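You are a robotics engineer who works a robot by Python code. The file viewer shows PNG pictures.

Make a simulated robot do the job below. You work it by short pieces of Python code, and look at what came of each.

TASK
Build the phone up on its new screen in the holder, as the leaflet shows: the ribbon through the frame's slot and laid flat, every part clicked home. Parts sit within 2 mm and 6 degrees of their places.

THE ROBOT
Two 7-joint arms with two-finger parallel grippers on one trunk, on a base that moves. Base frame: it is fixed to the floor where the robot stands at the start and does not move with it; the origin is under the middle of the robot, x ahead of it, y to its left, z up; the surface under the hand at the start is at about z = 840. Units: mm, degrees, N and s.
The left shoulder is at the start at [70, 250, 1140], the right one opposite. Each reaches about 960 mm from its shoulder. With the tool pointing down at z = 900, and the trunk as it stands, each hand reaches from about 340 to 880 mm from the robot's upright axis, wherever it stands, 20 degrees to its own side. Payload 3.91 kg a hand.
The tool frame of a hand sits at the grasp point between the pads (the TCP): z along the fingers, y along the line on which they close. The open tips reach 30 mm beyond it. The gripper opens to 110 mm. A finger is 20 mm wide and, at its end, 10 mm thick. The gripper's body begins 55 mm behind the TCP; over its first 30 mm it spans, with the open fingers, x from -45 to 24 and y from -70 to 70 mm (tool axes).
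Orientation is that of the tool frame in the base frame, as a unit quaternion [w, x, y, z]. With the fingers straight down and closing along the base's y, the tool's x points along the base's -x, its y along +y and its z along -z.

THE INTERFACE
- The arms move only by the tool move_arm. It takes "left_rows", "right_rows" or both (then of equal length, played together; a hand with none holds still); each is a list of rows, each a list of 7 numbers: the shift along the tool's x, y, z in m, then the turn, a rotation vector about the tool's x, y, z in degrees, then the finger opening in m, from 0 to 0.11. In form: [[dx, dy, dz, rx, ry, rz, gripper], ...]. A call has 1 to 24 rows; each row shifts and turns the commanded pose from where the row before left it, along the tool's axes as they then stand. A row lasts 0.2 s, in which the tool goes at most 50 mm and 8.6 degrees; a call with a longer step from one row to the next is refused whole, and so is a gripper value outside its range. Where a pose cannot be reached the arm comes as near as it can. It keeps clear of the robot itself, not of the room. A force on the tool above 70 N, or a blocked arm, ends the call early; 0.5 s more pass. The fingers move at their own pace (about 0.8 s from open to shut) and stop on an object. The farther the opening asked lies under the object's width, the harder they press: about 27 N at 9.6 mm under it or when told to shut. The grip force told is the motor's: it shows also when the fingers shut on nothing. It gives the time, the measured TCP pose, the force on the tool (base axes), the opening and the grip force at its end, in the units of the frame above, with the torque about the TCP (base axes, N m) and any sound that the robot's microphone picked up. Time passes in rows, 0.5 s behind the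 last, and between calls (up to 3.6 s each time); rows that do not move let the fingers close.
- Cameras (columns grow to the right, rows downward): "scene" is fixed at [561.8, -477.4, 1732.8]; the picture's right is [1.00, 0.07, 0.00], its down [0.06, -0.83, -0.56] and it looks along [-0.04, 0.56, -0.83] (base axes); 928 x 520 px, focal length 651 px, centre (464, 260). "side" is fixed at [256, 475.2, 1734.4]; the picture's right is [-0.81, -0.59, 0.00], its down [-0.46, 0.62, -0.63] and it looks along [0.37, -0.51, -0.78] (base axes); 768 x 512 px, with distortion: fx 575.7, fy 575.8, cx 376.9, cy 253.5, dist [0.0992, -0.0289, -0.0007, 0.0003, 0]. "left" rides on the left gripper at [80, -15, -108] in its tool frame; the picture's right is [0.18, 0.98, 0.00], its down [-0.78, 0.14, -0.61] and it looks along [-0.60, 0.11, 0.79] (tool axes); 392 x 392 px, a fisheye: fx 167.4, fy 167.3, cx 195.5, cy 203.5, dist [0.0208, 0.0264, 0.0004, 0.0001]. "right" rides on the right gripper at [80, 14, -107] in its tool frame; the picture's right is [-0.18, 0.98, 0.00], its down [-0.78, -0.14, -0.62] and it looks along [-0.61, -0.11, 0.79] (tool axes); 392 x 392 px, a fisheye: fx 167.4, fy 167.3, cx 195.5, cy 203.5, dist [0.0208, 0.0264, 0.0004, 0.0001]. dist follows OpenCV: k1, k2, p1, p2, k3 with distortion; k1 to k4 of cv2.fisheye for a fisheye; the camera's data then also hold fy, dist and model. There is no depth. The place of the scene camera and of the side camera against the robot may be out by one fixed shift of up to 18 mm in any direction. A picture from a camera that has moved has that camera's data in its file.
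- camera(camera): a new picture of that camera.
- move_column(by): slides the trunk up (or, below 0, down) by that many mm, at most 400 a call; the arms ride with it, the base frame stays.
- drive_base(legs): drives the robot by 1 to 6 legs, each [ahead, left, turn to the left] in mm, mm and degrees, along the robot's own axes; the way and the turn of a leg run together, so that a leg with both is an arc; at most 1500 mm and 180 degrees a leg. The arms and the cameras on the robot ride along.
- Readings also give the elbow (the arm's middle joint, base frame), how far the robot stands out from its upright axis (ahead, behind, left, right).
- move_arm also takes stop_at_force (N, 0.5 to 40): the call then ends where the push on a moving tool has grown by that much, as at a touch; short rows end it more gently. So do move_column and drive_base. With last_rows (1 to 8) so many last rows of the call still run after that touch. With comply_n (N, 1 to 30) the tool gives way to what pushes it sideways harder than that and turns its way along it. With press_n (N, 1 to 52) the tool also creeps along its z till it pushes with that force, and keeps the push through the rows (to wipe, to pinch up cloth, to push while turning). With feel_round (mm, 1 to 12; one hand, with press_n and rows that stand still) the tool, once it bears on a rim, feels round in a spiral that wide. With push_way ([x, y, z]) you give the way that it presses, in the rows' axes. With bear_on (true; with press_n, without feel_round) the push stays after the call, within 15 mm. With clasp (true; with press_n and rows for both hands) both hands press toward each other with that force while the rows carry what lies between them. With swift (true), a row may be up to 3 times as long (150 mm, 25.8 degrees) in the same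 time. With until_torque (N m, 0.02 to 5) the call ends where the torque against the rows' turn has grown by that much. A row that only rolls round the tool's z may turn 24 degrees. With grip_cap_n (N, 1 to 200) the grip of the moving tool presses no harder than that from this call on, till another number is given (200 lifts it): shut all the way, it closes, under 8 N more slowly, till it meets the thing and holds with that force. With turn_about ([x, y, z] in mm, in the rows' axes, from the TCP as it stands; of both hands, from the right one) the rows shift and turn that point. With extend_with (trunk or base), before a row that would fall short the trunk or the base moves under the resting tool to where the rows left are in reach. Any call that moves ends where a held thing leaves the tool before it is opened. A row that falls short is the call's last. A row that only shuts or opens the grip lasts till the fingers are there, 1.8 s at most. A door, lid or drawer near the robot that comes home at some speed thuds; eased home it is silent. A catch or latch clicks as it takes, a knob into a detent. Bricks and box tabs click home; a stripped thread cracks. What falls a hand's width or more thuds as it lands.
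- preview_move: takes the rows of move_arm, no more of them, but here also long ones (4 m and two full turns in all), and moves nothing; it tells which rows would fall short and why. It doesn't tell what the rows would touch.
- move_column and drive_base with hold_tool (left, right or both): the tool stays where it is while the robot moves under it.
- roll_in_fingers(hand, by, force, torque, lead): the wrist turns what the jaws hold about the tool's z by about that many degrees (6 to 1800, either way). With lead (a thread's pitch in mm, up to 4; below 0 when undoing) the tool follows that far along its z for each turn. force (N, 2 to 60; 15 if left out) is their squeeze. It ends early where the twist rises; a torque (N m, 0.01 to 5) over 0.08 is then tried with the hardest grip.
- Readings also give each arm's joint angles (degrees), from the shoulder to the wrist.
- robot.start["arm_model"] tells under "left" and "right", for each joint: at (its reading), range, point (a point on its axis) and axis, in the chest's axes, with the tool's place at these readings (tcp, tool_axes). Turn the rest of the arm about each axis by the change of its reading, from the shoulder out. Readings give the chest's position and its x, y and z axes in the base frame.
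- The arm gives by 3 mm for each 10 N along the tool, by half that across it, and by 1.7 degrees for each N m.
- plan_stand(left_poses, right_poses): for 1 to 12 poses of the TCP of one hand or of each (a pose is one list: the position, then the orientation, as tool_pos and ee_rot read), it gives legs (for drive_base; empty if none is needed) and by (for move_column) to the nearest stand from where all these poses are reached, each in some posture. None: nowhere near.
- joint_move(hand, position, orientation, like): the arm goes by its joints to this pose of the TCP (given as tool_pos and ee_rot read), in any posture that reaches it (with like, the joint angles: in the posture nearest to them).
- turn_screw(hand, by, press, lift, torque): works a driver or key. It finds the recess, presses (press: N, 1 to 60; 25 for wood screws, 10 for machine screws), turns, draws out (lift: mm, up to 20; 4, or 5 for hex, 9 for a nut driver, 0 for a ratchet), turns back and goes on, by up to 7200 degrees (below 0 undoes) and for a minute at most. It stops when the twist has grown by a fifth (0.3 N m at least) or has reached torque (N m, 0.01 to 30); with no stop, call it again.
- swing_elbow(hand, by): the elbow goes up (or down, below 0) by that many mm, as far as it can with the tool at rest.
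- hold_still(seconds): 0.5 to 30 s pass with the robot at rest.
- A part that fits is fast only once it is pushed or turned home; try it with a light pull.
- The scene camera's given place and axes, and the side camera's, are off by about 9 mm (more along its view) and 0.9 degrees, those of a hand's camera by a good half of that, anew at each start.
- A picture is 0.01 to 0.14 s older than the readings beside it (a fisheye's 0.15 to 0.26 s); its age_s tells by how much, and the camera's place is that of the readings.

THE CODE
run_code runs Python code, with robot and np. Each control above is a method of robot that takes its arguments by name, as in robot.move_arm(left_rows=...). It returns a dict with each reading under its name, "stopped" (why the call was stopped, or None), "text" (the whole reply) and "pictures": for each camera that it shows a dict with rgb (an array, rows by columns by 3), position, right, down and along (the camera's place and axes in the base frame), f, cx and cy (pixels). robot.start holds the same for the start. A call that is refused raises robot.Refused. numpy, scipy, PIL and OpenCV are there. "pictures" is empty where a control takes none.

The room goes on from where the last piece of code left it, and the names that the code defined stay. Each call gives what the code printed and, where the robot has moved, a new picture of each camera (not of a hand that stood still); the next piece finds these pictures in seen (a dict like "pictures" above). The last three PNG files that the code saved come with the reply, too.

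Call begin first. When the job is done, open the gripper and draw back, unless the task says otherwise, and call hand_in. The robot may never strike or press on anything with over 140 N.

Request:
begin()

```text
The code runs in /workdir/runs/start0.
time_s: 0.0
left_tool_pos: [585.8, 121.9, 1170.6]
left_ee_rot: [0.0, 0.0, 1.0, 0.0]
left_ft_force: [-0.3, 0.2, 0.3]
left_wrist_torque: [0.01, -0.02, -0.01]
left_gripper_width: 109.9
left_grasp_force: 0.2
left_joint angles: [99.2, 27.7, -69.0, 90.1, -81.1, 115.0, -114.1]
left_elbow: [427.3, 417.1, 1206.1]
right_tool_pos: [417.0, -277.3, 1140.6]
right_ee_rot: [-0.001, 0.0, 1.0, 0.0]
right_ft_force: [-0.3, 0.2, -0.5]
right_wrist_torque: [0.0, 0.0, 0.0]
right_gripper_width: 110.1
right_grasp_force: 0.0
right_joint angles: [94.9, 59.1, -61.0, 124.6, -67.6, 115.2, -108.8]
right_elbow: [287.9, -582.5, 1164.5]
trunk travel left (down, up): [-575.0, 365.0]
robot x, y, heading: [1.8, -1.9, 0.0]
stands out: [639.0, 290.0, 501.0, 665.0]
chest position: [4.5, -0.5, 1139.7]
chest axes: [[1.0, 0.0, -0.0038], [0.0, 1.0, 0.0007], [0.0038, -0.0007, 1.0]]
at 0 s; pictures: scene, right, left, side
```

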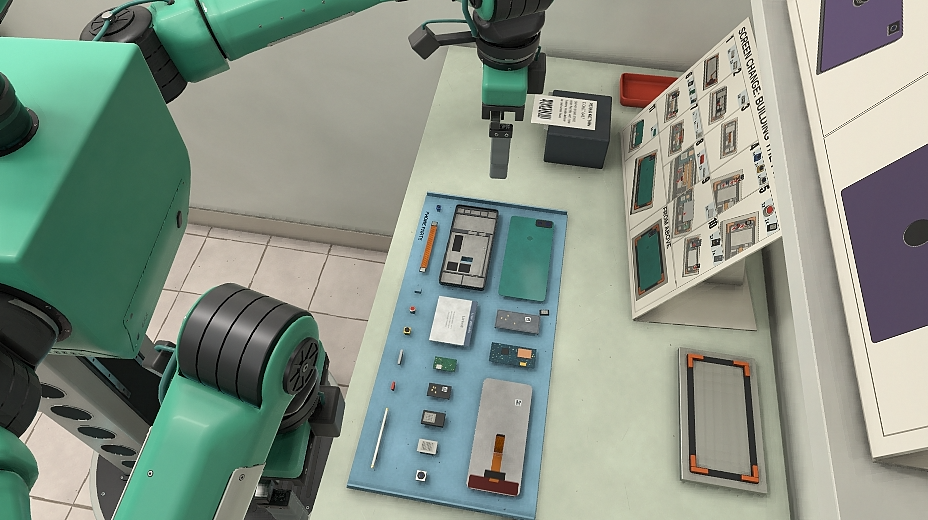

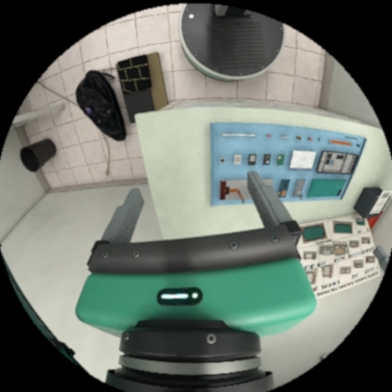

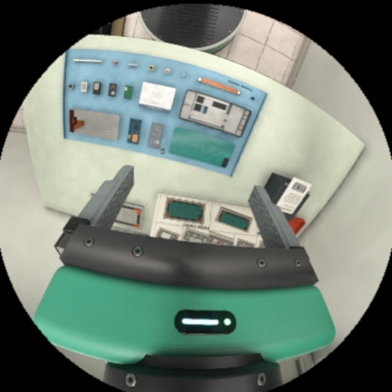

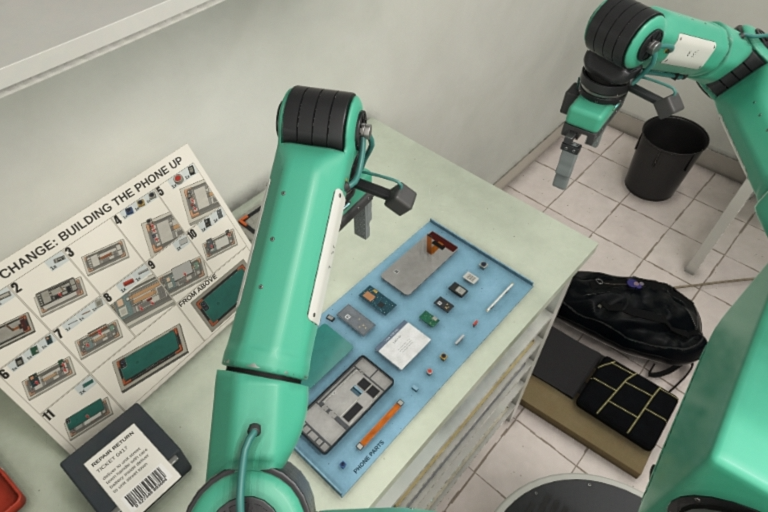

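```python
import numpy as np, cv2, time
from PIL import Image
print(robot.start.keys())
for k,v in robot.start['pictures'].items():
    print(k,{a:(b if a!='rgb' else b.shape) for a,b in v.items()})
print(robot.start['arm_model'])
def save(img,name,crop=None,s=1):
    if crop is not None:
        x0,y0,x1,y1=crop; img=img[y0:y1,x0:x1]
    if s!=1: img=cv2.resize(img,None,fx=s,fy=s,interpolation=cv2.INTER_CUBIC)
    Image.fromarray(img).save(name)
P=robot.start['pictures']
save(P['scene']['rgb'],'a.png',(330,170,600,520),4)
save(P['scene']['rgb'],'b.png',(600,0,800,520),3)
save(P['side']['rgb'],'c.png',(0,130,280,460),4)
print([m for m in dir(robot) if not m.startswith('_')])
```

```text
dict_keys(['stopped', 'text', 'time_s', 'left_tool_pos', 'left_ee_rot', 'left_ft_force', 'left_wrist_torque', 'left_gripper_width', 'left_grasp_force', 'left_joint angles', 'left_elbow', 'right_tool_pos', 'right_ee_rot', 'right_ft_force', 'right_wrist_torque', 'right_gripper_width', 'right_grasp_force', 'right_joint angles', 'right_elbow', 'trunk travel left (down, up)', 'robot x, y, heading', 'stands out', 'chest position', 'chest axes', 'pictures', 'arm_model'])
scene {'position': array([ 561.8, -477.4, 1732.8]), 'right': array([0.9976, 0.0689, 0.    ]), 'down': array([ 0.0571, -0.8268, -0.5597]), 'along': array([-0.0386,  0.5583, -0.8287]), 'f': 650.9, 'cx': 464.0, 'cy': 260.0, 'age_s': 0.044, 'rgb': (520, 928, 3)}
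right {'position': array([ 336.1, -262.4, 1247.3]), 'right': array([1.788e-01, 9.839e-01, 7.000e-04]), 'down': array([ 0.7761, -0.1415,  0.6145]), 'along': array([ 0.6047, -0.1094, -0.7889]), 'f': 167.4, 'cx': 195.5, 'cy': 203.5, 'fy': 167.3, 'dist': array([0.0208, 0.0264, 0.0004, 0.0001]), 'model': 'fisheye', 'age_s': 0.192, 'rgb': (392, 392, 3)}
left {'position': array([ 505.5,  106.5, 1280.3]), 'right': array([-1.773e-01,  9.841e-01,  4.000e-04]), 'down': array([0.7753, 0.1394, 0.616 ]), 'along': array([ 0.6062,  0.1096, -0.7877]), 'f': 167.4, 'cx': 195.5, 'cy': 203.5, 'fy': 167.3, 'dist': array([0.0208, 0.0264, 0.0004, 0.0001]), 'model': 'fisheye', 'age_s': 0.195, 'rgb': (392, 392, 3)}
side {'position': array([ 256. ,  475.2, 1734.4]), 'right': array([-0.8051, -0.5932,  0.    ]), 'down': array([-0.4605,  0.625 , -0.6303]), 'along': array([ 0.3739, -0.5075, -0.7763]), 'f': 575.7, 'cx': 376.9, 'cy': 253.5, 'fy': 575.8, 'dist': array([ 0.0992, -0.0289, -0.0007,  0.0003,  0.    ]), 'model': 'radial', 'age_s': 0.034, 'rgb': (512, 768, 3)}
{'left': {'at': [99.22, 27.66, -68.98, 90.12, -81.12, 114.96, -114.05], 'range': [[-66.0, 170.0], [-23.0, 147.0], [-147.0, 147.0], [2.0, 144.0], [-164.0, 164.0], [-115.0, 115.0], [-172.0, 172.0]], 'point': [[65.6, 175.2, 0.5], [65.6, 250.8, 0.4], [170.5, 306.5, 17.8], [422.5, 420.0, 66.9], [483.4, 331.3, 120.1], [575.7, 123.1, 227.1], [576.1, 123.0, 172.1]], 'axis': [[0.0, -1.0, 0.0007], [-0.164, 0.0007, 0.9865], [-0.8738, -0.4643, -0.1449], [0.3173, -0.3183, -0.8933], [-0.3668, 0.8275, -0.4251], [0.913, 0.4079, 0.0062], [-0.007, 0.0006, 1.0]], 'slides': [False, False, False, False, False, False, False], 'tcp': [577.1, 123.0, 37.1], 'tool_axes': [[-1.0, -0.0004, -0.007], [-0.0004, 1.0, -0.0006], [0.007, -0.0006, -1.0]]}, 'right': {'at':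 [94.88, 59.1, -60.96, 124.6, -67.62, 115.16, -108.81], 'range': [[-66.0, 170.0], [-23.0, 147.0], [-147.0, 147.0], [2.0, 144.0], [-164.0, 164.0], [-115.0, 115.0], [-172.0, 172.0]], 'point': [[65.6, -173.6, 0.7], [65.6, -249.2, 0.8], [127.0, -352.2, 6.3], [284.3, -583.4, 30.3], [335.0, -491.0, 87.8], [407.7, -275.3, 195.0], [408.1, -275.3, 140.0]], 'axis': [[0.0, -1.0, 0.0007], [0.0889, -0.0007, -0.996], [0.5115, -0.858, 0.0463], [-0.4926, -0.2487, 0.8339], [0.289, 0.8571, 0.4264], [-0.9466, 0.3224, -0.0065], [0.0066, -0.0008, -1.0]], 'slides': [False, False, False, False, False, False, False], 'tcp': [408.9, -275.4, 5.0], 'tool_axes': [[-1.0, -0.0001, -0.0066], [0.0, 1.0, -0.0008], [0.0066, -0.0008, -1.0]]}}
['Refused', 'start']
at 0 s; pictures: a.png, b.png, c.png
```

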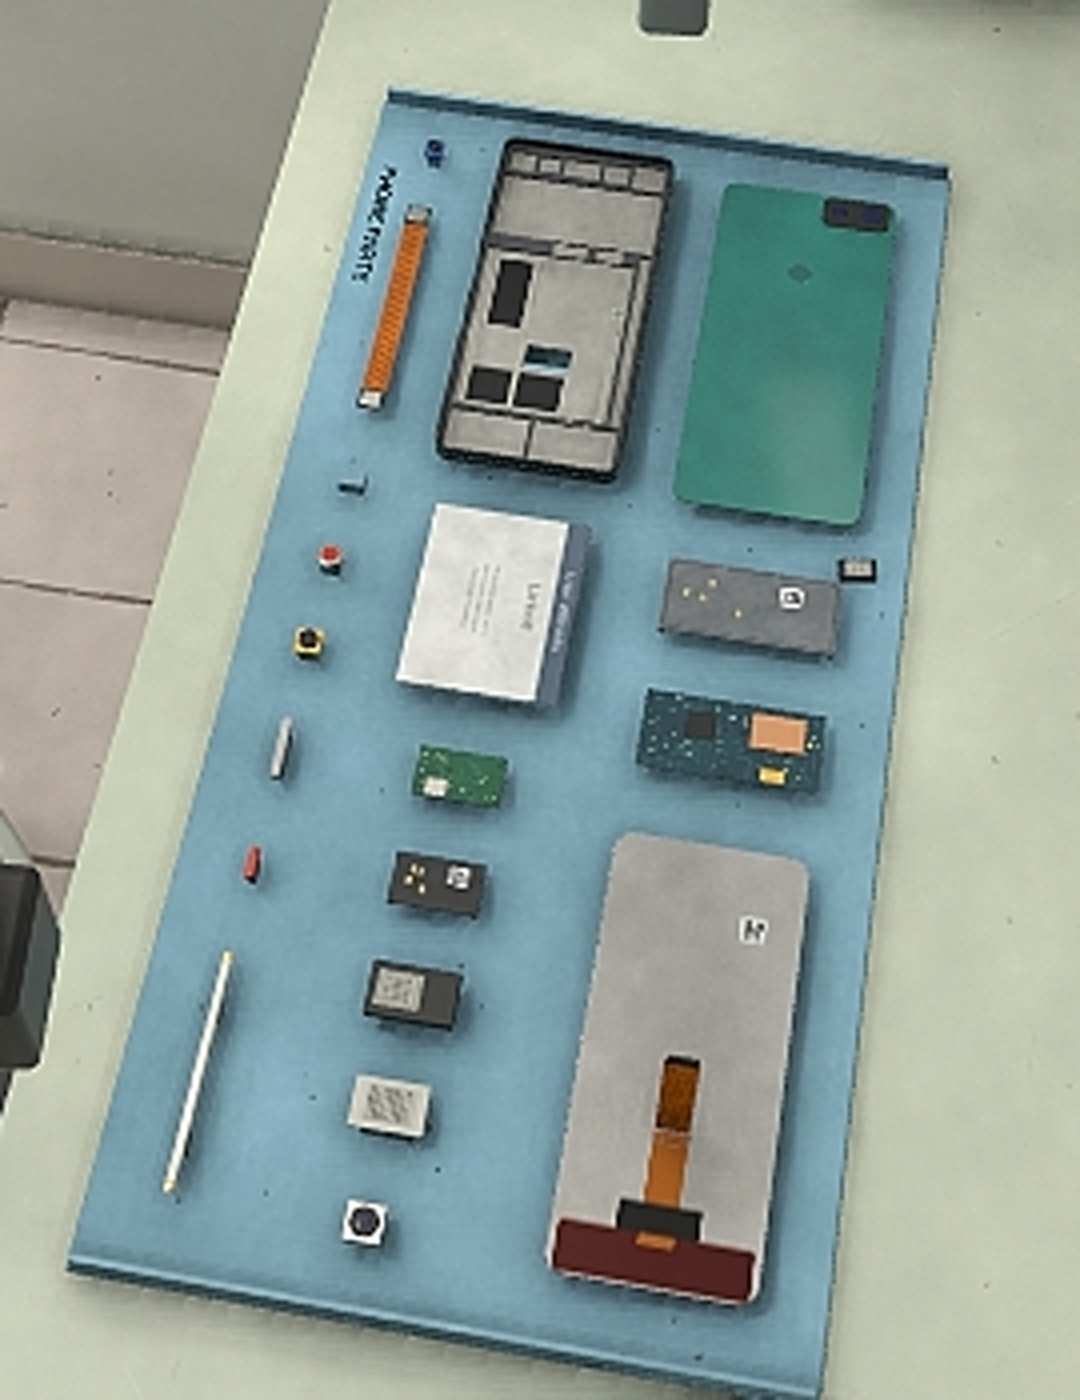

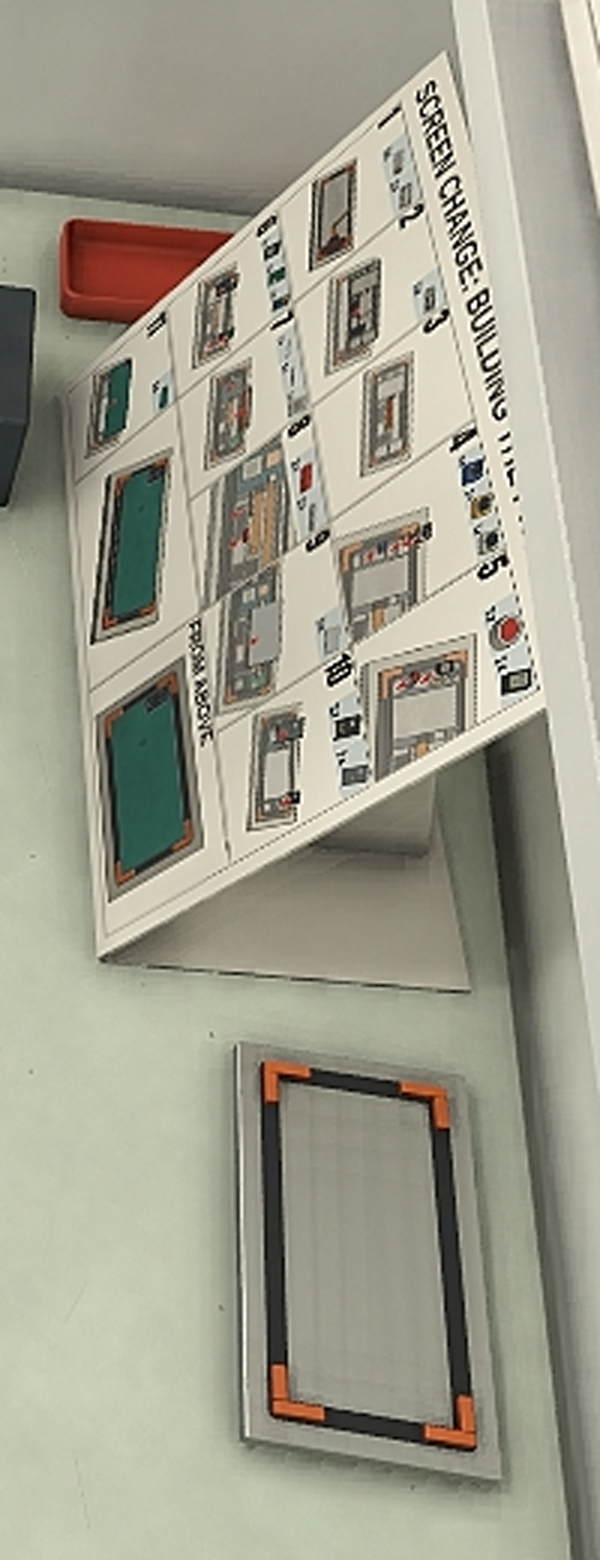

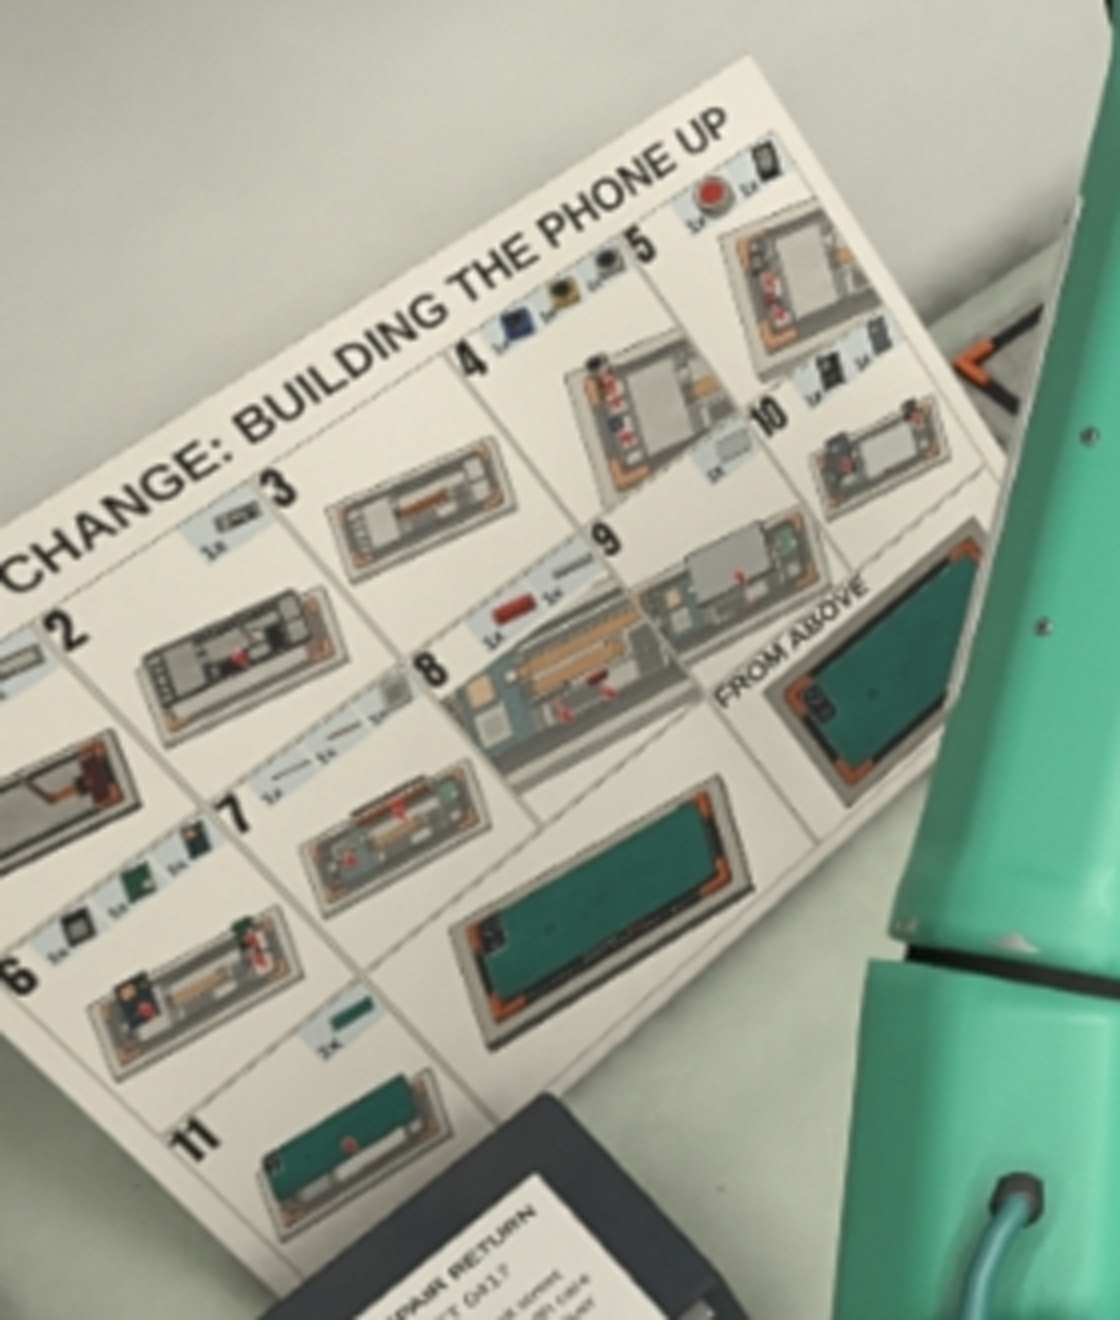

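```python
src = r'''
import numpy as np, cv2, time, pickle
from PIL import Image, ImageDraw
from scipy.spatial.transform import Rotation as Rot
from scipy.optimize import least_squares
np.set_printoptions(precision=2,suppress=True,linewidth=160)
def q2R(q): return Rot.from_quat([q[1],q[2],q[3],q[0]]).as_matrix()
def R2q(R):
    x,y,z,w=Rot.from_matrix(R).as_quat(); return [float(w),float(x),float(y),float(z)]
def rv(v): return Rot.from_rotvec(np.radians(np.array(v,float))).as_matrix()
def Rz(a): return rv([0,0,a])
RD=np.array([[-1.,0,0],[0,1,0],[0,0,-1]])
def save(img,name,crop=None,s=1):
    if crop is not None:
        x0,y0,x1,y1=crop; img=img[y0:y1,x0:x1]
    if s!=1: img=cv2.resize(img,None,fx=s,fy=s,interpolation=cv2.INTER_CUBIC)
    Image.fromarray(np.ascontiguousarray(img)).save(name)
def camR(p):
    M=np.stack([p['right'],p['down'],p['along']],1); u,s,vt=np.linalg.svd(M); return u@vt
def projc(p,Xc):
    m=p.get('model'); f=p['f']; fy=p.get('fy',f)
    x,y,z=Xc[...,0],Xc[...,1],Xc[...,2]
    if m=='fisheye':
        r=np.hypot(x,y)+1e-12; th=np.arctan2(r,z); k=p['dist']; t2=th*th
        td=th*(1+t2*(k[0]+t2*(k[1]+t2*(k[2]+t2*k[3]))))
        u=x/r*td; v=y/r*td
    else:
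        u=x/z; v=y/z
        if m=='radial':
            k1,k2,p1,p2,k3=p['dist']; r2=u*u+v*v; d=1+r2*(k1+r2*(k2+r2*k3))
            u,v=u*d+2*p1*u*v+p2*(r2+2*u*u), v*d+p1*(r2+2*v*v)+2*p2*u*v
    return np.stack([f*u+p['cx'],fy*v+p['cy']],-1)
def proj(p,X):
    return projc(p,(np.asarray(X,float)-p['position'])@camR(p))
def rayc(p,uv):
    uv=np.asarray(uv,float); m=p.get('model'); f=p['f']; fy=p.get('fy',f)
    u=(uv[...,0]-p['cx'])/f; v=(uv[...,1]-p['cy'])/fy
    if m=='fisheye':
        td=np.hypot(u,v)+1e-12; th=td.copy(); k=p['dist']
        for i in range(12):
            t2=th*th; g=th*(1+t2*(k[0]+t2*(k[1]+t2*(k[2]+t2*k[3]))))-td
            th=th-g/(1+t2*(3*k[0]+t2*(5*k[1]+t2*(7*k[2]+t2*9*k[3]))))
        d=np.stack([u/td*np.sin(th),v/td*np.sin(th),np.cos(th)],-1)
    else:
        a,b=u,v
        if m=='radial':
            k1,k2,p1,p2,k3=p['dist']
            for i in range(20):
                r2=a*a+b*b; dd=1+r2*(k1+r2*(k2+r2*k3))
                a,b=(u-2*p1*a*b-p2*(r2+2*a*a))/dd,(v-p1*(r2+2*b*b)-2*p2*a*b)/dd
        d=np.stack([a,b,np.ones_like(a)],-1); d=d/np.linalg.norm(d,axis=-1,keepdims=True)
    return d
def ray(p,uv): return rayc(p,uv)@camR(p).T
def onz(p,uv,z):
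    d=ray(p,uv); t=(z-p['position'][2])/d[...,2]; return p['position']+d*np.asarray(t)[...,None]
def tri(obs):
    A=np.zeros((3,3));b=np.zeros(3)
    for p,uv in obs:
        d=ray(p,uv);M=np.eye(3)-np.outer(d,d);A+=M;b+=M@p['position']
    X=np.linalg.solve(A,b); return X,[float(np.round(np.linalg.norm(proj(p,X)-uv),2)) for p,uv in obs]
def rectify(p,O,U,V,w,h,s,interp=cv2.INTER_CUBIC):
    a,b=np.meshgrid((np.arange(int(w*s))+.5)/s,(np.arange(int(h*s))+.5)/s)
    X=np.asarray(O,float)+a[...,None]*np.asarray(U,float)+b[...,None]*np.asarray(V,float)
    uv=proj(p,X).astype(np.float32)
    return cv2.remap(p['rgb'],uv[...,0],uv[...,1],interp)
'''
open('h1.py','w').write(src); exec(src)
S=P['scene'];D=P['side']
print('leaf TR',tri([(S,[781,236]),(D,[188,144])]))
print('leaf BR',onz(S,[633,319],840),'BL',onz(S,[621,131],840),'TL',tri([(S,[748,17]),(D,[-40,280])]))
for n,uv in dict(h1=[680,347],h2=[681,480],h3=[767,492],h4=[755,359],m1=[427,193],m2=[567,212],m3=[347,487],m4=[535,519],shelf=[783,236]).items(): print(n,onz(S,uv,845))
print(tri([(S,[347,487]),(D,[533,283])]), tri([(S,[427,193]),(D,[343,495])]))
```

```text
leaf TR (array([ 947.  ,   45.  , 1075.77]), [18.66, 13.95])
leaf BR [790.84  31.48 840.  ] BL [799.03 441.51 840.  ] TL (array([ 943.13,  422.58, 1118.41]), [6.37, 7.84])
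h1 [856.68 -14.91 845.  ]
h2 [ 835.07 -214.12  845.  ]
h3 [ 947.04 -222.06  845.  ]
h4 [966.05 -27.22 845.  ]
m1 [445.32 258.88 845.  ]
m2 [691.54 233.11 845.  ]
m3 [ 390.13 -254.03  845.  ]
m4 [ 640.29 -277.39  845.  ]
shelf [1054.25  206.59  845.  ]
(array([ 396.54, -245.26,  823.32]), [8.33, 6.0]) (array([450.39, 283.12, 820.52]), [4.95, 6.02])
at 0 s; pictures: none, as the robot has not moved
```

```python
src = r'''
ST={'r':robot.start}
GR={'left':0.11,'right':0.11}
def upd(r):
    if r is not None and 'left_tool_pos' in r: ST['r']=r
    return r
def pose(h,r=None):
    r=r or ST['r']; return np.array(r[h+'_tool_pos'],float),q2R(r[h+'_ee_rot'])
def force(h,r=None):
    r=r or ST['r']; return np.array(r[h+'_ft_force'],float)
def extra(r):
    return [l for l in r['text'].split('\n') if not any(l.startswith(k) for k in ('time_s','left_','right_','trunk travel','robot x','stands out','chest '))]
def show(h,r=None,tag=''):
    r=r or ST['r']; p,R=pose(h,r)
    print(tag,h,'p',p,'rot',np.degrees(Rot.from_matrix(R@RD.T).as_rotvec()),'F',force(h,r),'w',r[h+'_gripper_width'],'g',r[h+'_grasp_force'],'|',r.get('stopped') or '',' '.join(l for l in extra(r) if not l.startswith('at ')))
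def mkrows(p0,R0,p1,R1,g,step=40,astep=7,n=None):
    p1=np.array(p1,float); d=p1-p0; w=Rot.from_matrix(R0.T@R1).as_rotvec()
    n=n or int(max(1,np.ceil(np.linalg.norm(d)/step),np.ceil(np.degrees(np.linalg.norm(w))/astep)))
    rows=[];R=R0; dR=Rot.from_rotvec(w/n).as_matrix()
    for i in range(n):
        rows.append([float(x) for x in list(R.T@d/n/1000)+list(np.degrees(w/n))+[g]]); R=R@dR
    return rows
def play(h,rows,**kw):
    for i in range(0,len(rows),24):
        r=upd(robot.move_arm(**{h+'_rows':rows[i:i+24]},**kw))
        if r['stopped']: break
    return r
def goto(h,p,R=None,g=None,step=40,astep=7,n=None,**kw):
    p0,R0=pose(h)
    if R is None: R=R0
    if g is not None: GR[h]=g/1000
    return play(h,mkrows(p0,R0,p,R,GR[h],step,astep,n),**kw)
def prev(h,p,R):
    p0,R0=pose(h)
    return robot.preview_move(**{h+'_rows':mkrows(p0,R0,p,R,GR[h],n=12)})['text']
def grip(h,g,n=1,**kw):
    GR[h]=g/1000
    return play(h,[[0,0,0,0,0,0,GR[h]]]*n,**kw)
PICS=[]
def snap(c,tag=''):
    r=robot.camera(camera=c); upd(r); p=dict(r['pictures'][c]); p['cam']=c; p['tag']=tag
    if c in('left','right'): p['tp'],p['tR']=pose(c); p['gw']=ST['r'][c+'_gripper_width']
    p['id']=len(PICS); PICS.append(p); return p
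'''
open('h2.py','w').write(src); exec(src)
# shelf edge: intersect planes
def plane(p,a,b):
    n=np.cross(ray(p,a),ray(p,b)); n/=np.linalg.norm(n); return n,n@p['position']
n1,d1=plane(S,[752,5],[828,515]); n2,d2=plane(D,[0,97],[222,2])
for y in (-200,0,200,400): print(np.linalg.solve(np.array([n1,n2,[0,1,0]]),[d1,d2,y]))
R=rv([0,-23,0])@RD; print(R)
print(prev('left',[740,235,1040],R))
r=robot.camera(camera='left'); print(r.keys(), r['text'])
```

```text
[ 756.06 -200.   1388.5 ]
[ 769.86    0.   1395.68]
[ 783.67  200.   1402.87]
[ 797.48  400.   1410.05]
[[-0.92  0.    0.39]
 [ 0.    1.    0.  ]
 [-0.39  0.   -0.92]]
every row is in reach
dict_keys(['stopped', 'text', 'taken', 'pictures']) taken
at 0 s; pictures: scene, side
```

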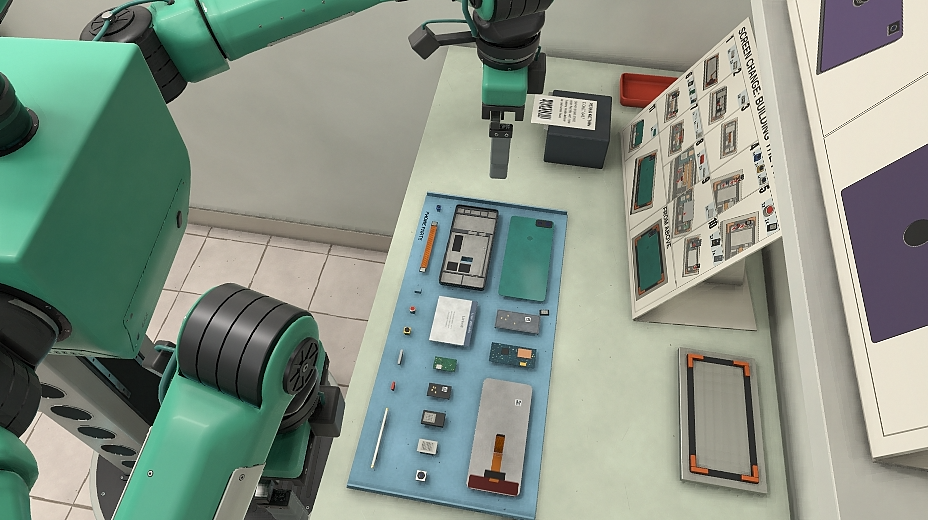

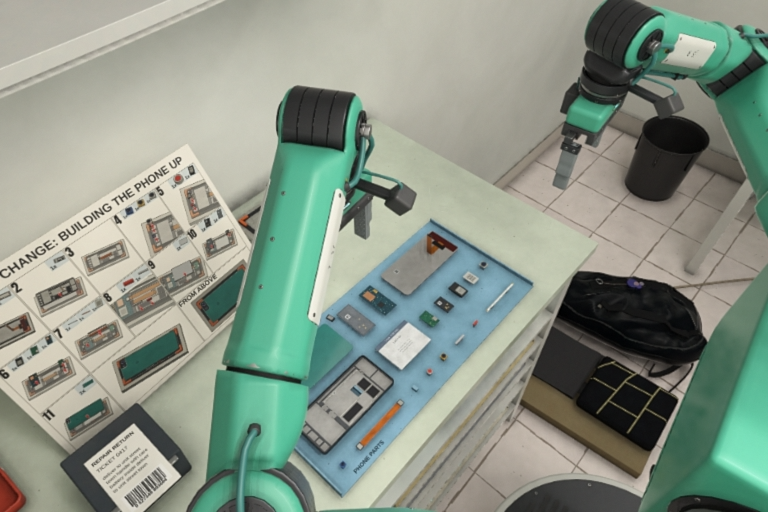

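```python
R=rv([0,-45,0])@RD
goto('left',[700,180,1080],R); show('left')
goto('left',[780,180,1060],R); show('left'); a=snap('left','leaf')
goto('left',[780,300,1080],R); show('left'); b=snap('left','leaf')
save(np.hstack([a['rgb'],b['rgb']]),'a.png',s=2)
print(a['position'],b['position'])
```

```text
left p [ 699.2  180.3 1081.8] rot [  0.12 -44.77   0.12] F [ 1.  -0.5 -0.6] w 109.9 g 0.0 |  left joints allow a turn about the tool's z of: [60.0, -320.0]
 left p [ 777.7  179.1 1060.2] rot [ -0.12 -45.03  -0.35] F [0.4 0.  0.7] w 109.9 g 0.0 |  left joints allow a turn about the tool's z of: [60.0, -320.0]
 left p [ 780.9  300.6 1080.7] rot [ -0.12 -45.03   0.12] F [-0.6 -0.1  0.4] w 109.9 g 0.0 |  left joints allow a turn about the tool's z of: [40.0, -340.0]
[ 644.5  165.3 1080.3] [ 646.6  286.  1100.5]
at 5 s; pictures: scene, left, side, a.png
```

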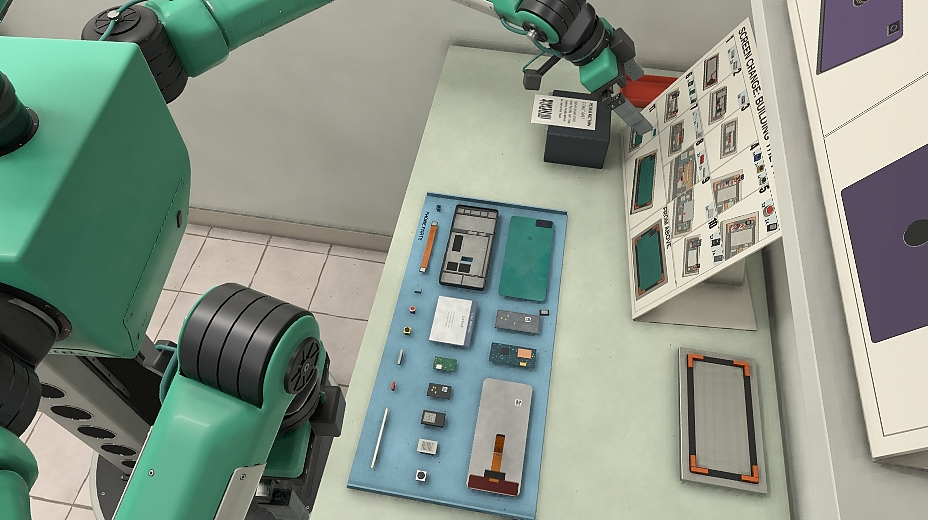

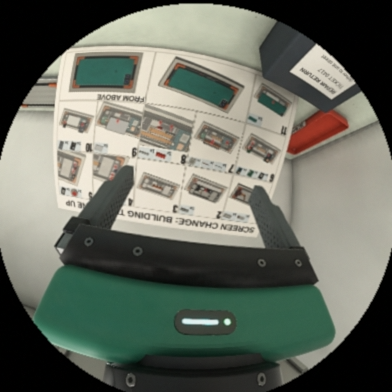

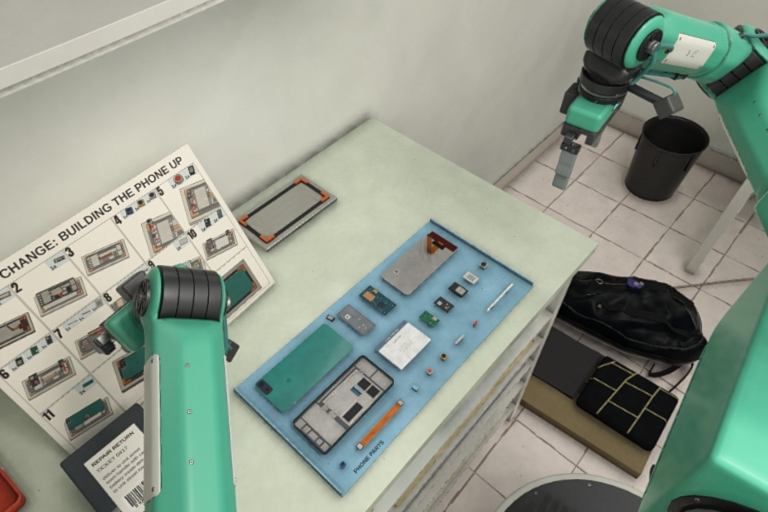

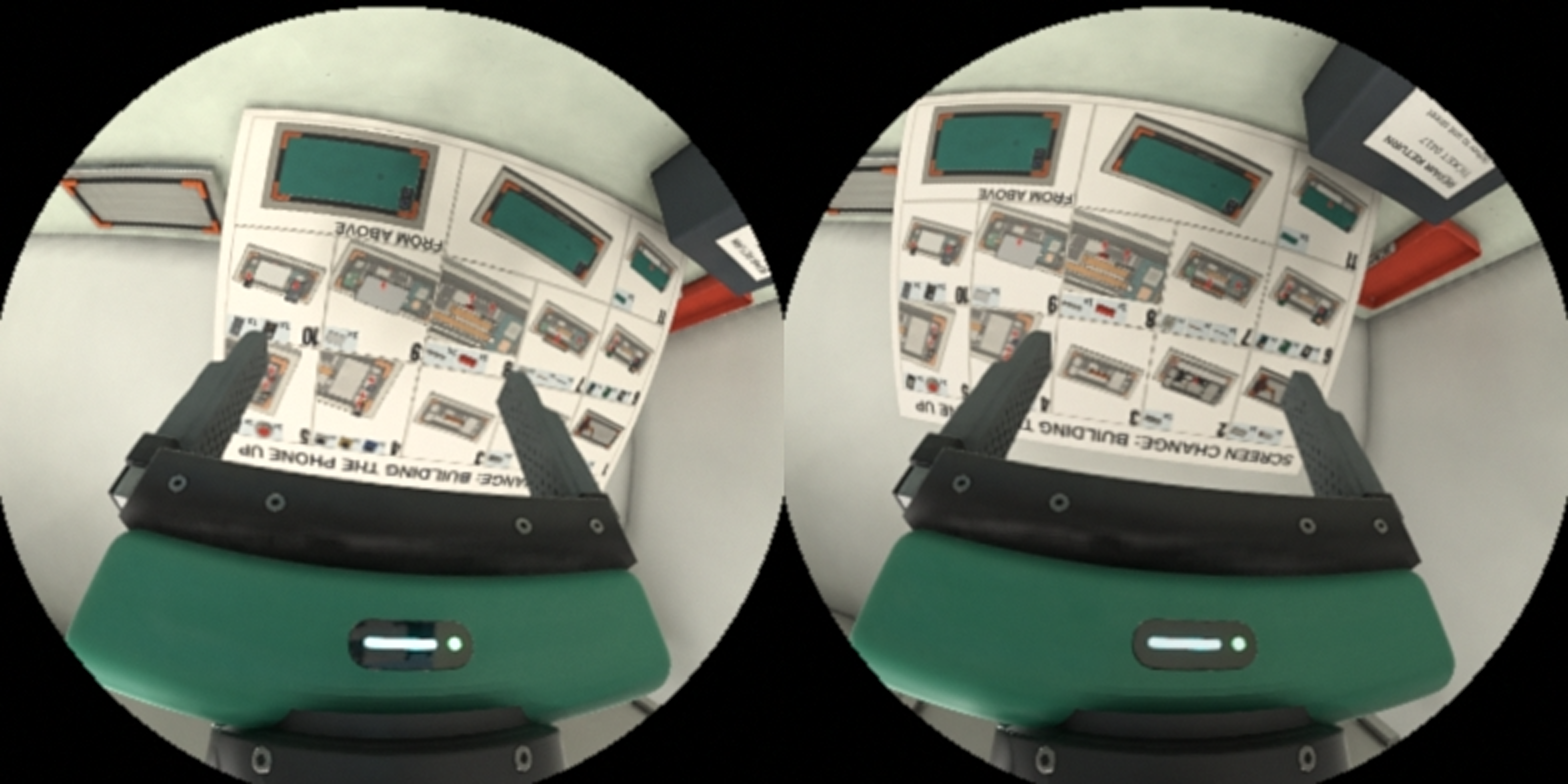

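```python
pts=[((467,148),(1094,104)),((612,300),(1277,246)),((417,352),(1054,305)),((481,459),(1137,417)),((310,335),(962,296)),((263,430),(932,385)),((467,362),(1106,311)),((372,445),(1010,400))]
XX=[]
for u,v in pts[:-1]:
    X,e=tri([(a,np.array(u)/2-.25),(b,(np.array(v)-[784,0])/2-.25)]); print(X,e); XX.append(X)
XX=np.array(XX); c=XX.mean(0); n=np.linalg.svd(XX-c)[2][2]; n*=np.sign(n[2]); print(c,n,(XX-c)@n)
def onplane(p,uv,c,n):
    d=ray(p,uv); return p['position']+d*((c-p['position'])@n/(d@n))
print(onplane(a,[123,54],c,n),onplane(b,[(900-784)/2,416/2],c,n),onplane(b,[(1298-784)/2,473/2],c,n))
LC,LN=c,n
```

```text
[809.99 213.81 861.77] [0.16, 0.16]
[861.6  375.59 927.92] [0.99, 1.11]
[ 895.32  206.31 1000.9 ] [0.12, 0.11]
[ 939.74  286.28 1077.09] [0.71, 0.76]
[ 894.28  121.16 1000.5 ] [0.11, 0.1]
[ 932.7    87.2  1076.89] [0.6, 0.55]
[ 896.75  248.96 1000.77] [0.6, 0.62]
[890.05 219.9  992.26] [-0.86  0.04  0.51] [ 2.91 -2.12 -0.69  2.49 -3.19  0.98 -0.38]
[802.71  48.46 855.85] [ 952.04   40.83 1111.4 ] [ 969.26  462.03 1109.52]
at 5 s; pictures: none, as the robot has not moved
```

```python
LU=np.cross([0,0,1],LN); LU/=np.linalg.norm(LU)   # leaflet right
LV=np.cross(LU,LN); 
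print(LU,LV)
LTR=np.array([952.,40.8,1111.4]); LTR-=LN*((LTR-LC)@LN); LO=LTR-420*LU; print(LO)
CT={'left':np.array([80,-15,-108.]),'right':np.array([80,14,-107.])}
def leafpose(u,v,d=75,ang=45,out=8):
    m=-LN; T=LO+u*LU+v*LV
    z=np.cos(np.radians(ang))*m-np.sin(np.radians(ang))*LV
    x=np.sin(np.radians(ang))*m+np.cos(np.radians(ang))*LV
    R=np.stack([x,np.cross(z,x),z],1)
    vd=np.cos(np.radians(out))*z+np.sin(np.radians(out))*x
    C=T-vd*d/(vd@m)
    return C-R@CT['left'],R,C
p,R,C=leafpose(210,75); print(p,R,C, (p+R@[10,0,30]-LC)@LN)
print(prev('left',p,R))
for u in (50,370):
    p,R,C=leafpose(u,75); print(p,prev('left',p,R))
print('printer',tri([(S,[611,97]),(D,[191,466])]),tri([(S,[608,143]),(D,[137,403])]), tri([(S,[595,130]),(D,[133,427])]))
save(rectify(a,LO,LU,LV,420,300,3),'a.png')
```

```text
[-0.04 -1.    0.  ] [-0.5   0.02 -0.86]
[ 970.28  460.4  1111.39]
[ 914.92  267.63 1140.49] [[ 0.25  0.04  0.97]
 [-0.01  1.   -0.04]
 [-0.97 -0.    0.25]] [ 830.13  256.3  1035.75] 26.916738879314618
left hand would fall short: row 8, 9, 10, 11, 12 (row 8: joint 5 at its end (1 is at the shoulder); short by 10.0 mm and 4.0 degrees; another posture of the arm reaches the last pose; with extend_with the robot looks for a place from which the rows are in reach)
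[ 921.88  427.48 1140.49] every row is in reach
[ 907.97  107.78 1140.49] left hand would fall short: row 8, 9, 10, 11, 12 (row 8: joint 5 at its end (1 is at the shoulder); short by 18.0 mm and 5.0 degrees; another posture of the arm reaches the last pose; with extend_with the robot looks for a place from which the rows are in reach)
printer (array([701.14, 406.63, 918.8 ]), [37.53, 45.46]) (array([774.28, 375.64, 882.46]), [7.22, 8.44]) (array([750.06, 403.99, 883.53]), [5.86, 7.14])
at 5 s; pictures: scene, side, a.png
```

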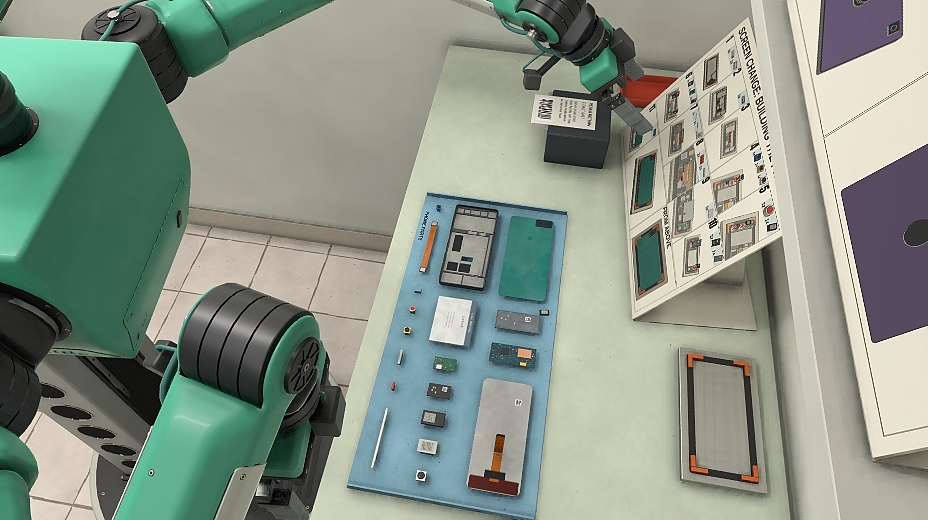

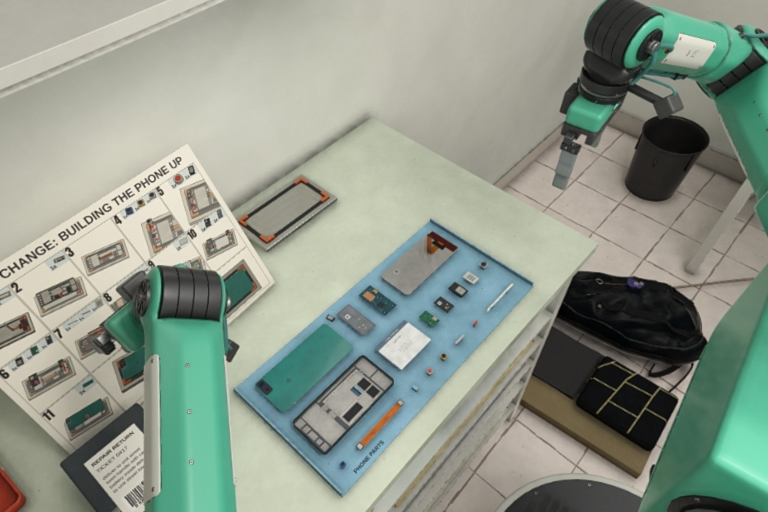

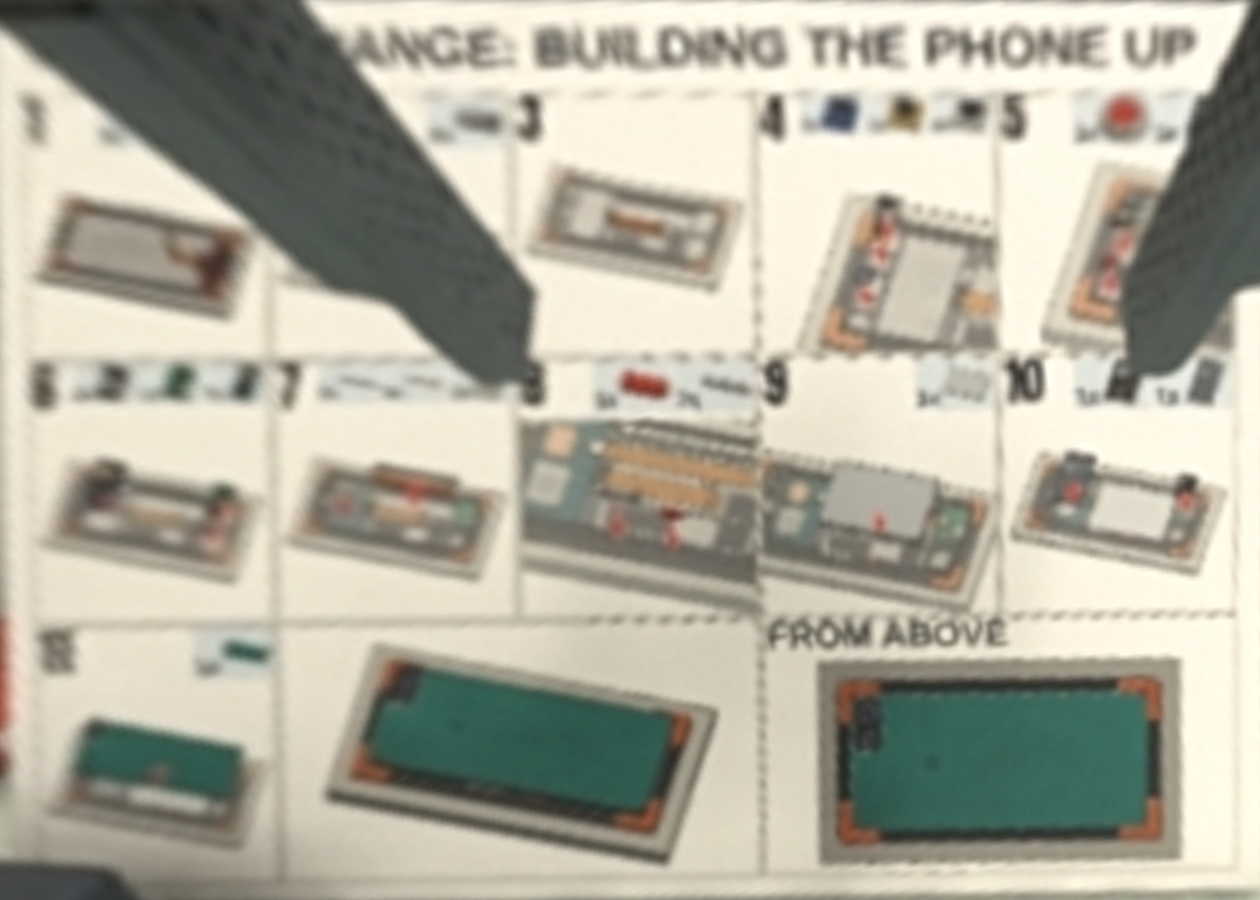

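```python
def leafpose(u,v,d=75,ang=45,out=8,phi=0):
    m=-LN; T=LO+u*LU+v*LV
    s=np.cos(np.radians(phi))*LV+np.sin(np.radians(phi))*LU
    z=np.cos(np.radians(ang))*m-np.sin(np.radians(ang))*s
    x=np.sin(np.radians(ang))*m+np.cos(np.radians(ang))*s
    R=np.stack([x,np.cross(z,x),z],1)
    vd=np.cos(np.radians(out))*z+np.sin(np.radians(out))*x
    C=T-vd*d/(vd@m)
    return C-R@CT['left'],R,C
print(ST['r']['left_joint angles'])
for phi in (-90,-60,-30,30,60,90):
    for u,v in ((50,75),(373,75),(50,162),(373,162)):
        p,R,C=leafpose(u,v,phi=phi); print(phi,u,v,p,prev('left',p,R)[:130])
```

```text
[92.3, 47.1, -82.1, 88.8, -119.8, 66.1, -133.7]
-90 50 75 [ 886.92  337.49 1087.48] left hand would fall short: row 6, 7, 8 (row 6: joint 3, 7 at its end (1 is at the shoulder); short by 7.0 mm and 5.0 degrees; ano
-90 373 75 [ 872.87   14.8  1087.48] every row is in reach
-90 50 162 [ 843.02  339.4  1012.38] every row is in reach
-90 373 162 [ 828.98   16.71 1012.38] every row is in reach
-60 50 75 [ 905.95  354.42 1118.72] every row is in reach
-60 373 75 [ 891.91   31.72 1118.72] every row is in reach
-60 50 162 [ 862.06  356.33 1043.63] every row is in reach
-60 373 162 [ 848.02   33.63 1043.63] every row is in reach
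-30 50 75 [ 918.75  387.35 1138.12] every row is in reach
-30 373 75 [ 904.71   64.66 1138.12] left hand would fall short: row 8, 9, 10, 11 (row 8: joint 5 at its end (1 is at the shoulder); short by 4.0 mm and 1.0 degrees; a
-30 50 162 [ 874.86  389.26 1063.03] every row is in reach
-30 373 162 [ 860.81   66.57 1063.03] left hand would fall short: row 7, 8, 9, 10, 11, 12 (row 7: joint 5 at its end (1 is at the shoulder); short by 6.0 mm and 1.0 deg
30 50 75 [ 914.5   464.03 1125.18] left hand would fall short: row 8, 9, 10, 11, 12 (row 8: joint 5 at its end (1 is at the shoulder); short by 10.0 mm and 3.0 degre
30 373 75 [ 900.46  141.34 1125.18] every row is in reach
30 50 162 [ 870.61  465.94 1050.09] left hand would fall short: row 7, 8, 9, 10, 11, 12 (row 7: joint 5 at its end (1 is at the shoulder); short by 6.0 mm and 2.0 deg
30 373 162 [ 856.57  143.25 1050.09] every row is in reach
60 50 75 [ 898.6   487.23 1096.3 ] every row is in reach
60 373 75 [ 884.56  164.53 1096.3 ] every row is in reach
60 50 162 [ 854.7   489.14 1021.2 ] every row is in reach
60 373 162 [ 840.66  166.44 1021.2 ] every row is in reach
90 50 75 [ 878.43  490.84 1061.58] every row is in reach
90 373 75 [ 864.38  168.15 1061.58] every row is in reach
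90 50 162 [834.53 492.75 986.49] every row is in reach
90 373 162 [820.49 170.06 986.49] every row is in reach
at 5 s; pictures: scene, side
```

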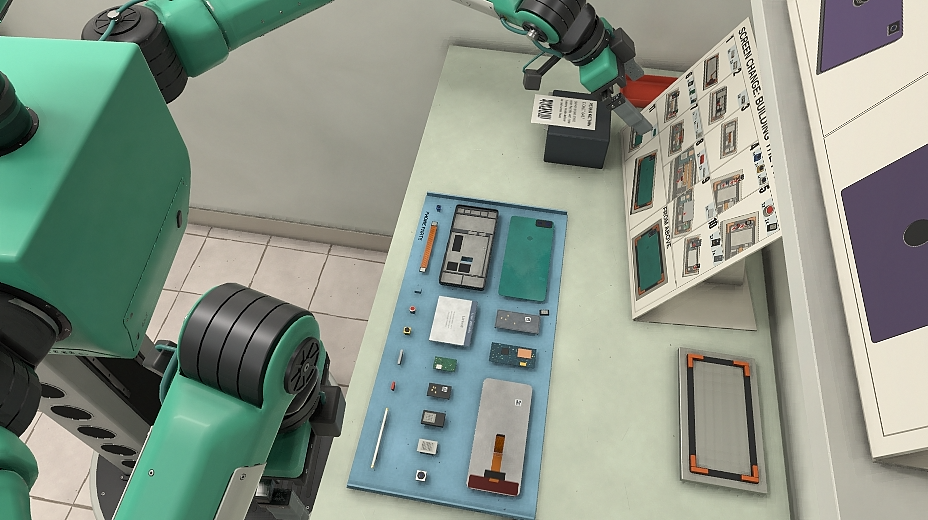

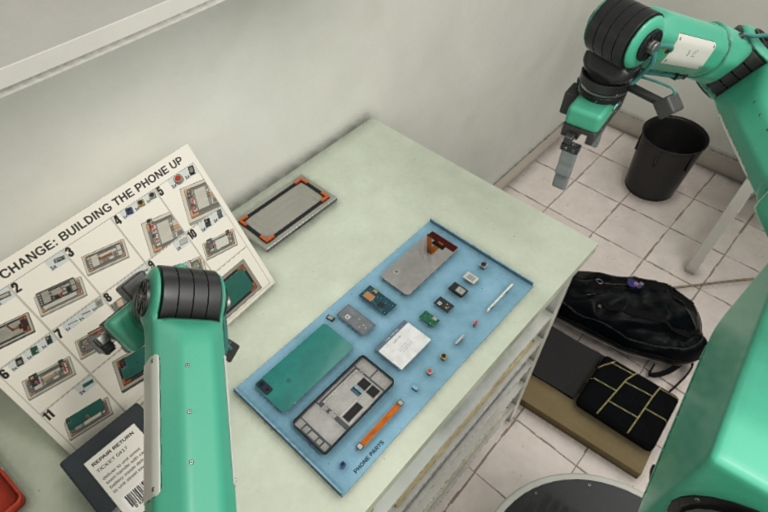

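```python
print('wall',onz(S,[385,252],0),onz(S,[190,225],0),'table corner',onz(S,[450,45],840))
p,R,C=leafpose(293,75,d=130,phi=60); goto('left',p,R); show('left')
LP={}
for k,u in ((5,373),(4,293),(3,212),(2,131),(1,50)):
    p,R,C=leafpose(u,75,d=75,phi=60); r=goto('left',p,R,step=25); show('left')
    if r['stopped']: break
    LP[k]=[snap('left','leaf')]
def panel(pic,k,s=7):
    u=9.5+80.8*((k-1)%5); v=31+87.5*((k-1)//5)
    return rectify(pic,LO+(u-4)*LU+(v-4)*LV,LU,LV,90,96,s)
save(np.hstack([panel(LP[k][0],k,6) for k in (1,2,3)]),'a.png')
save(np.hstack([panel(LP[k][0],k,8) for k in (4,5)]),'b.png')
```

```text
wall [223.68 703.59   0.  ] [-439.77  767.54    0.  ] table corner [452.4  673.41 840.  ]
 left p [ 829.4  211.5 1107.1] rot [-10.49 -93.47  66.08] F [ 0.6  0.5 -0.3] w 109.9 g 0.2 |  left joints allow a turn about the tool's z of: [160.0, -200.0]
 left p [ 885.5  162.5 1095.4] rot [-10.9  -93.16  66.2 ] F [ 0.2  0.2 -0.3] w 109.9 g 0.0 |  left joints allow a turn about the tool's z of: [160.0, -200.0]
 left p [ 888.2  244.6 1096.1] rot [-11.04 -93.06  65.95] F [0.2 0.1 0. ] w 109.9 g 0.1 |  left joints allow a turn about the tool's z of: [160.0, -200.0]
 left p [ 890.9  325.1 1100. ] rot [-10.62 -93.24  65.61] F [ 0.  -0.2 -0.2] w 109.9 g 0.1 |  left joints allow a turn about the tool's z of: [160.0, -200.0]
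 left p [ 893.3  410.2 1093.9] rot [-10.5  -93.1   66.52] F [-0.5 -0.4  0.4] w 109.9 g 0.0 |  left joints allow a turn about the tool's z of: [160.0, -190.0]
 left p [ 900.1  485.1 1094.6] rot [-10.61 -93.2   65.44] F [-0.1 -1.1  0.4] w 109.9 g 0.0 |  left joints allow a turn about the tool's z of: [160.0, -190.0]
at 14 s; pictures: scene, left, side, a.png, b.png
```

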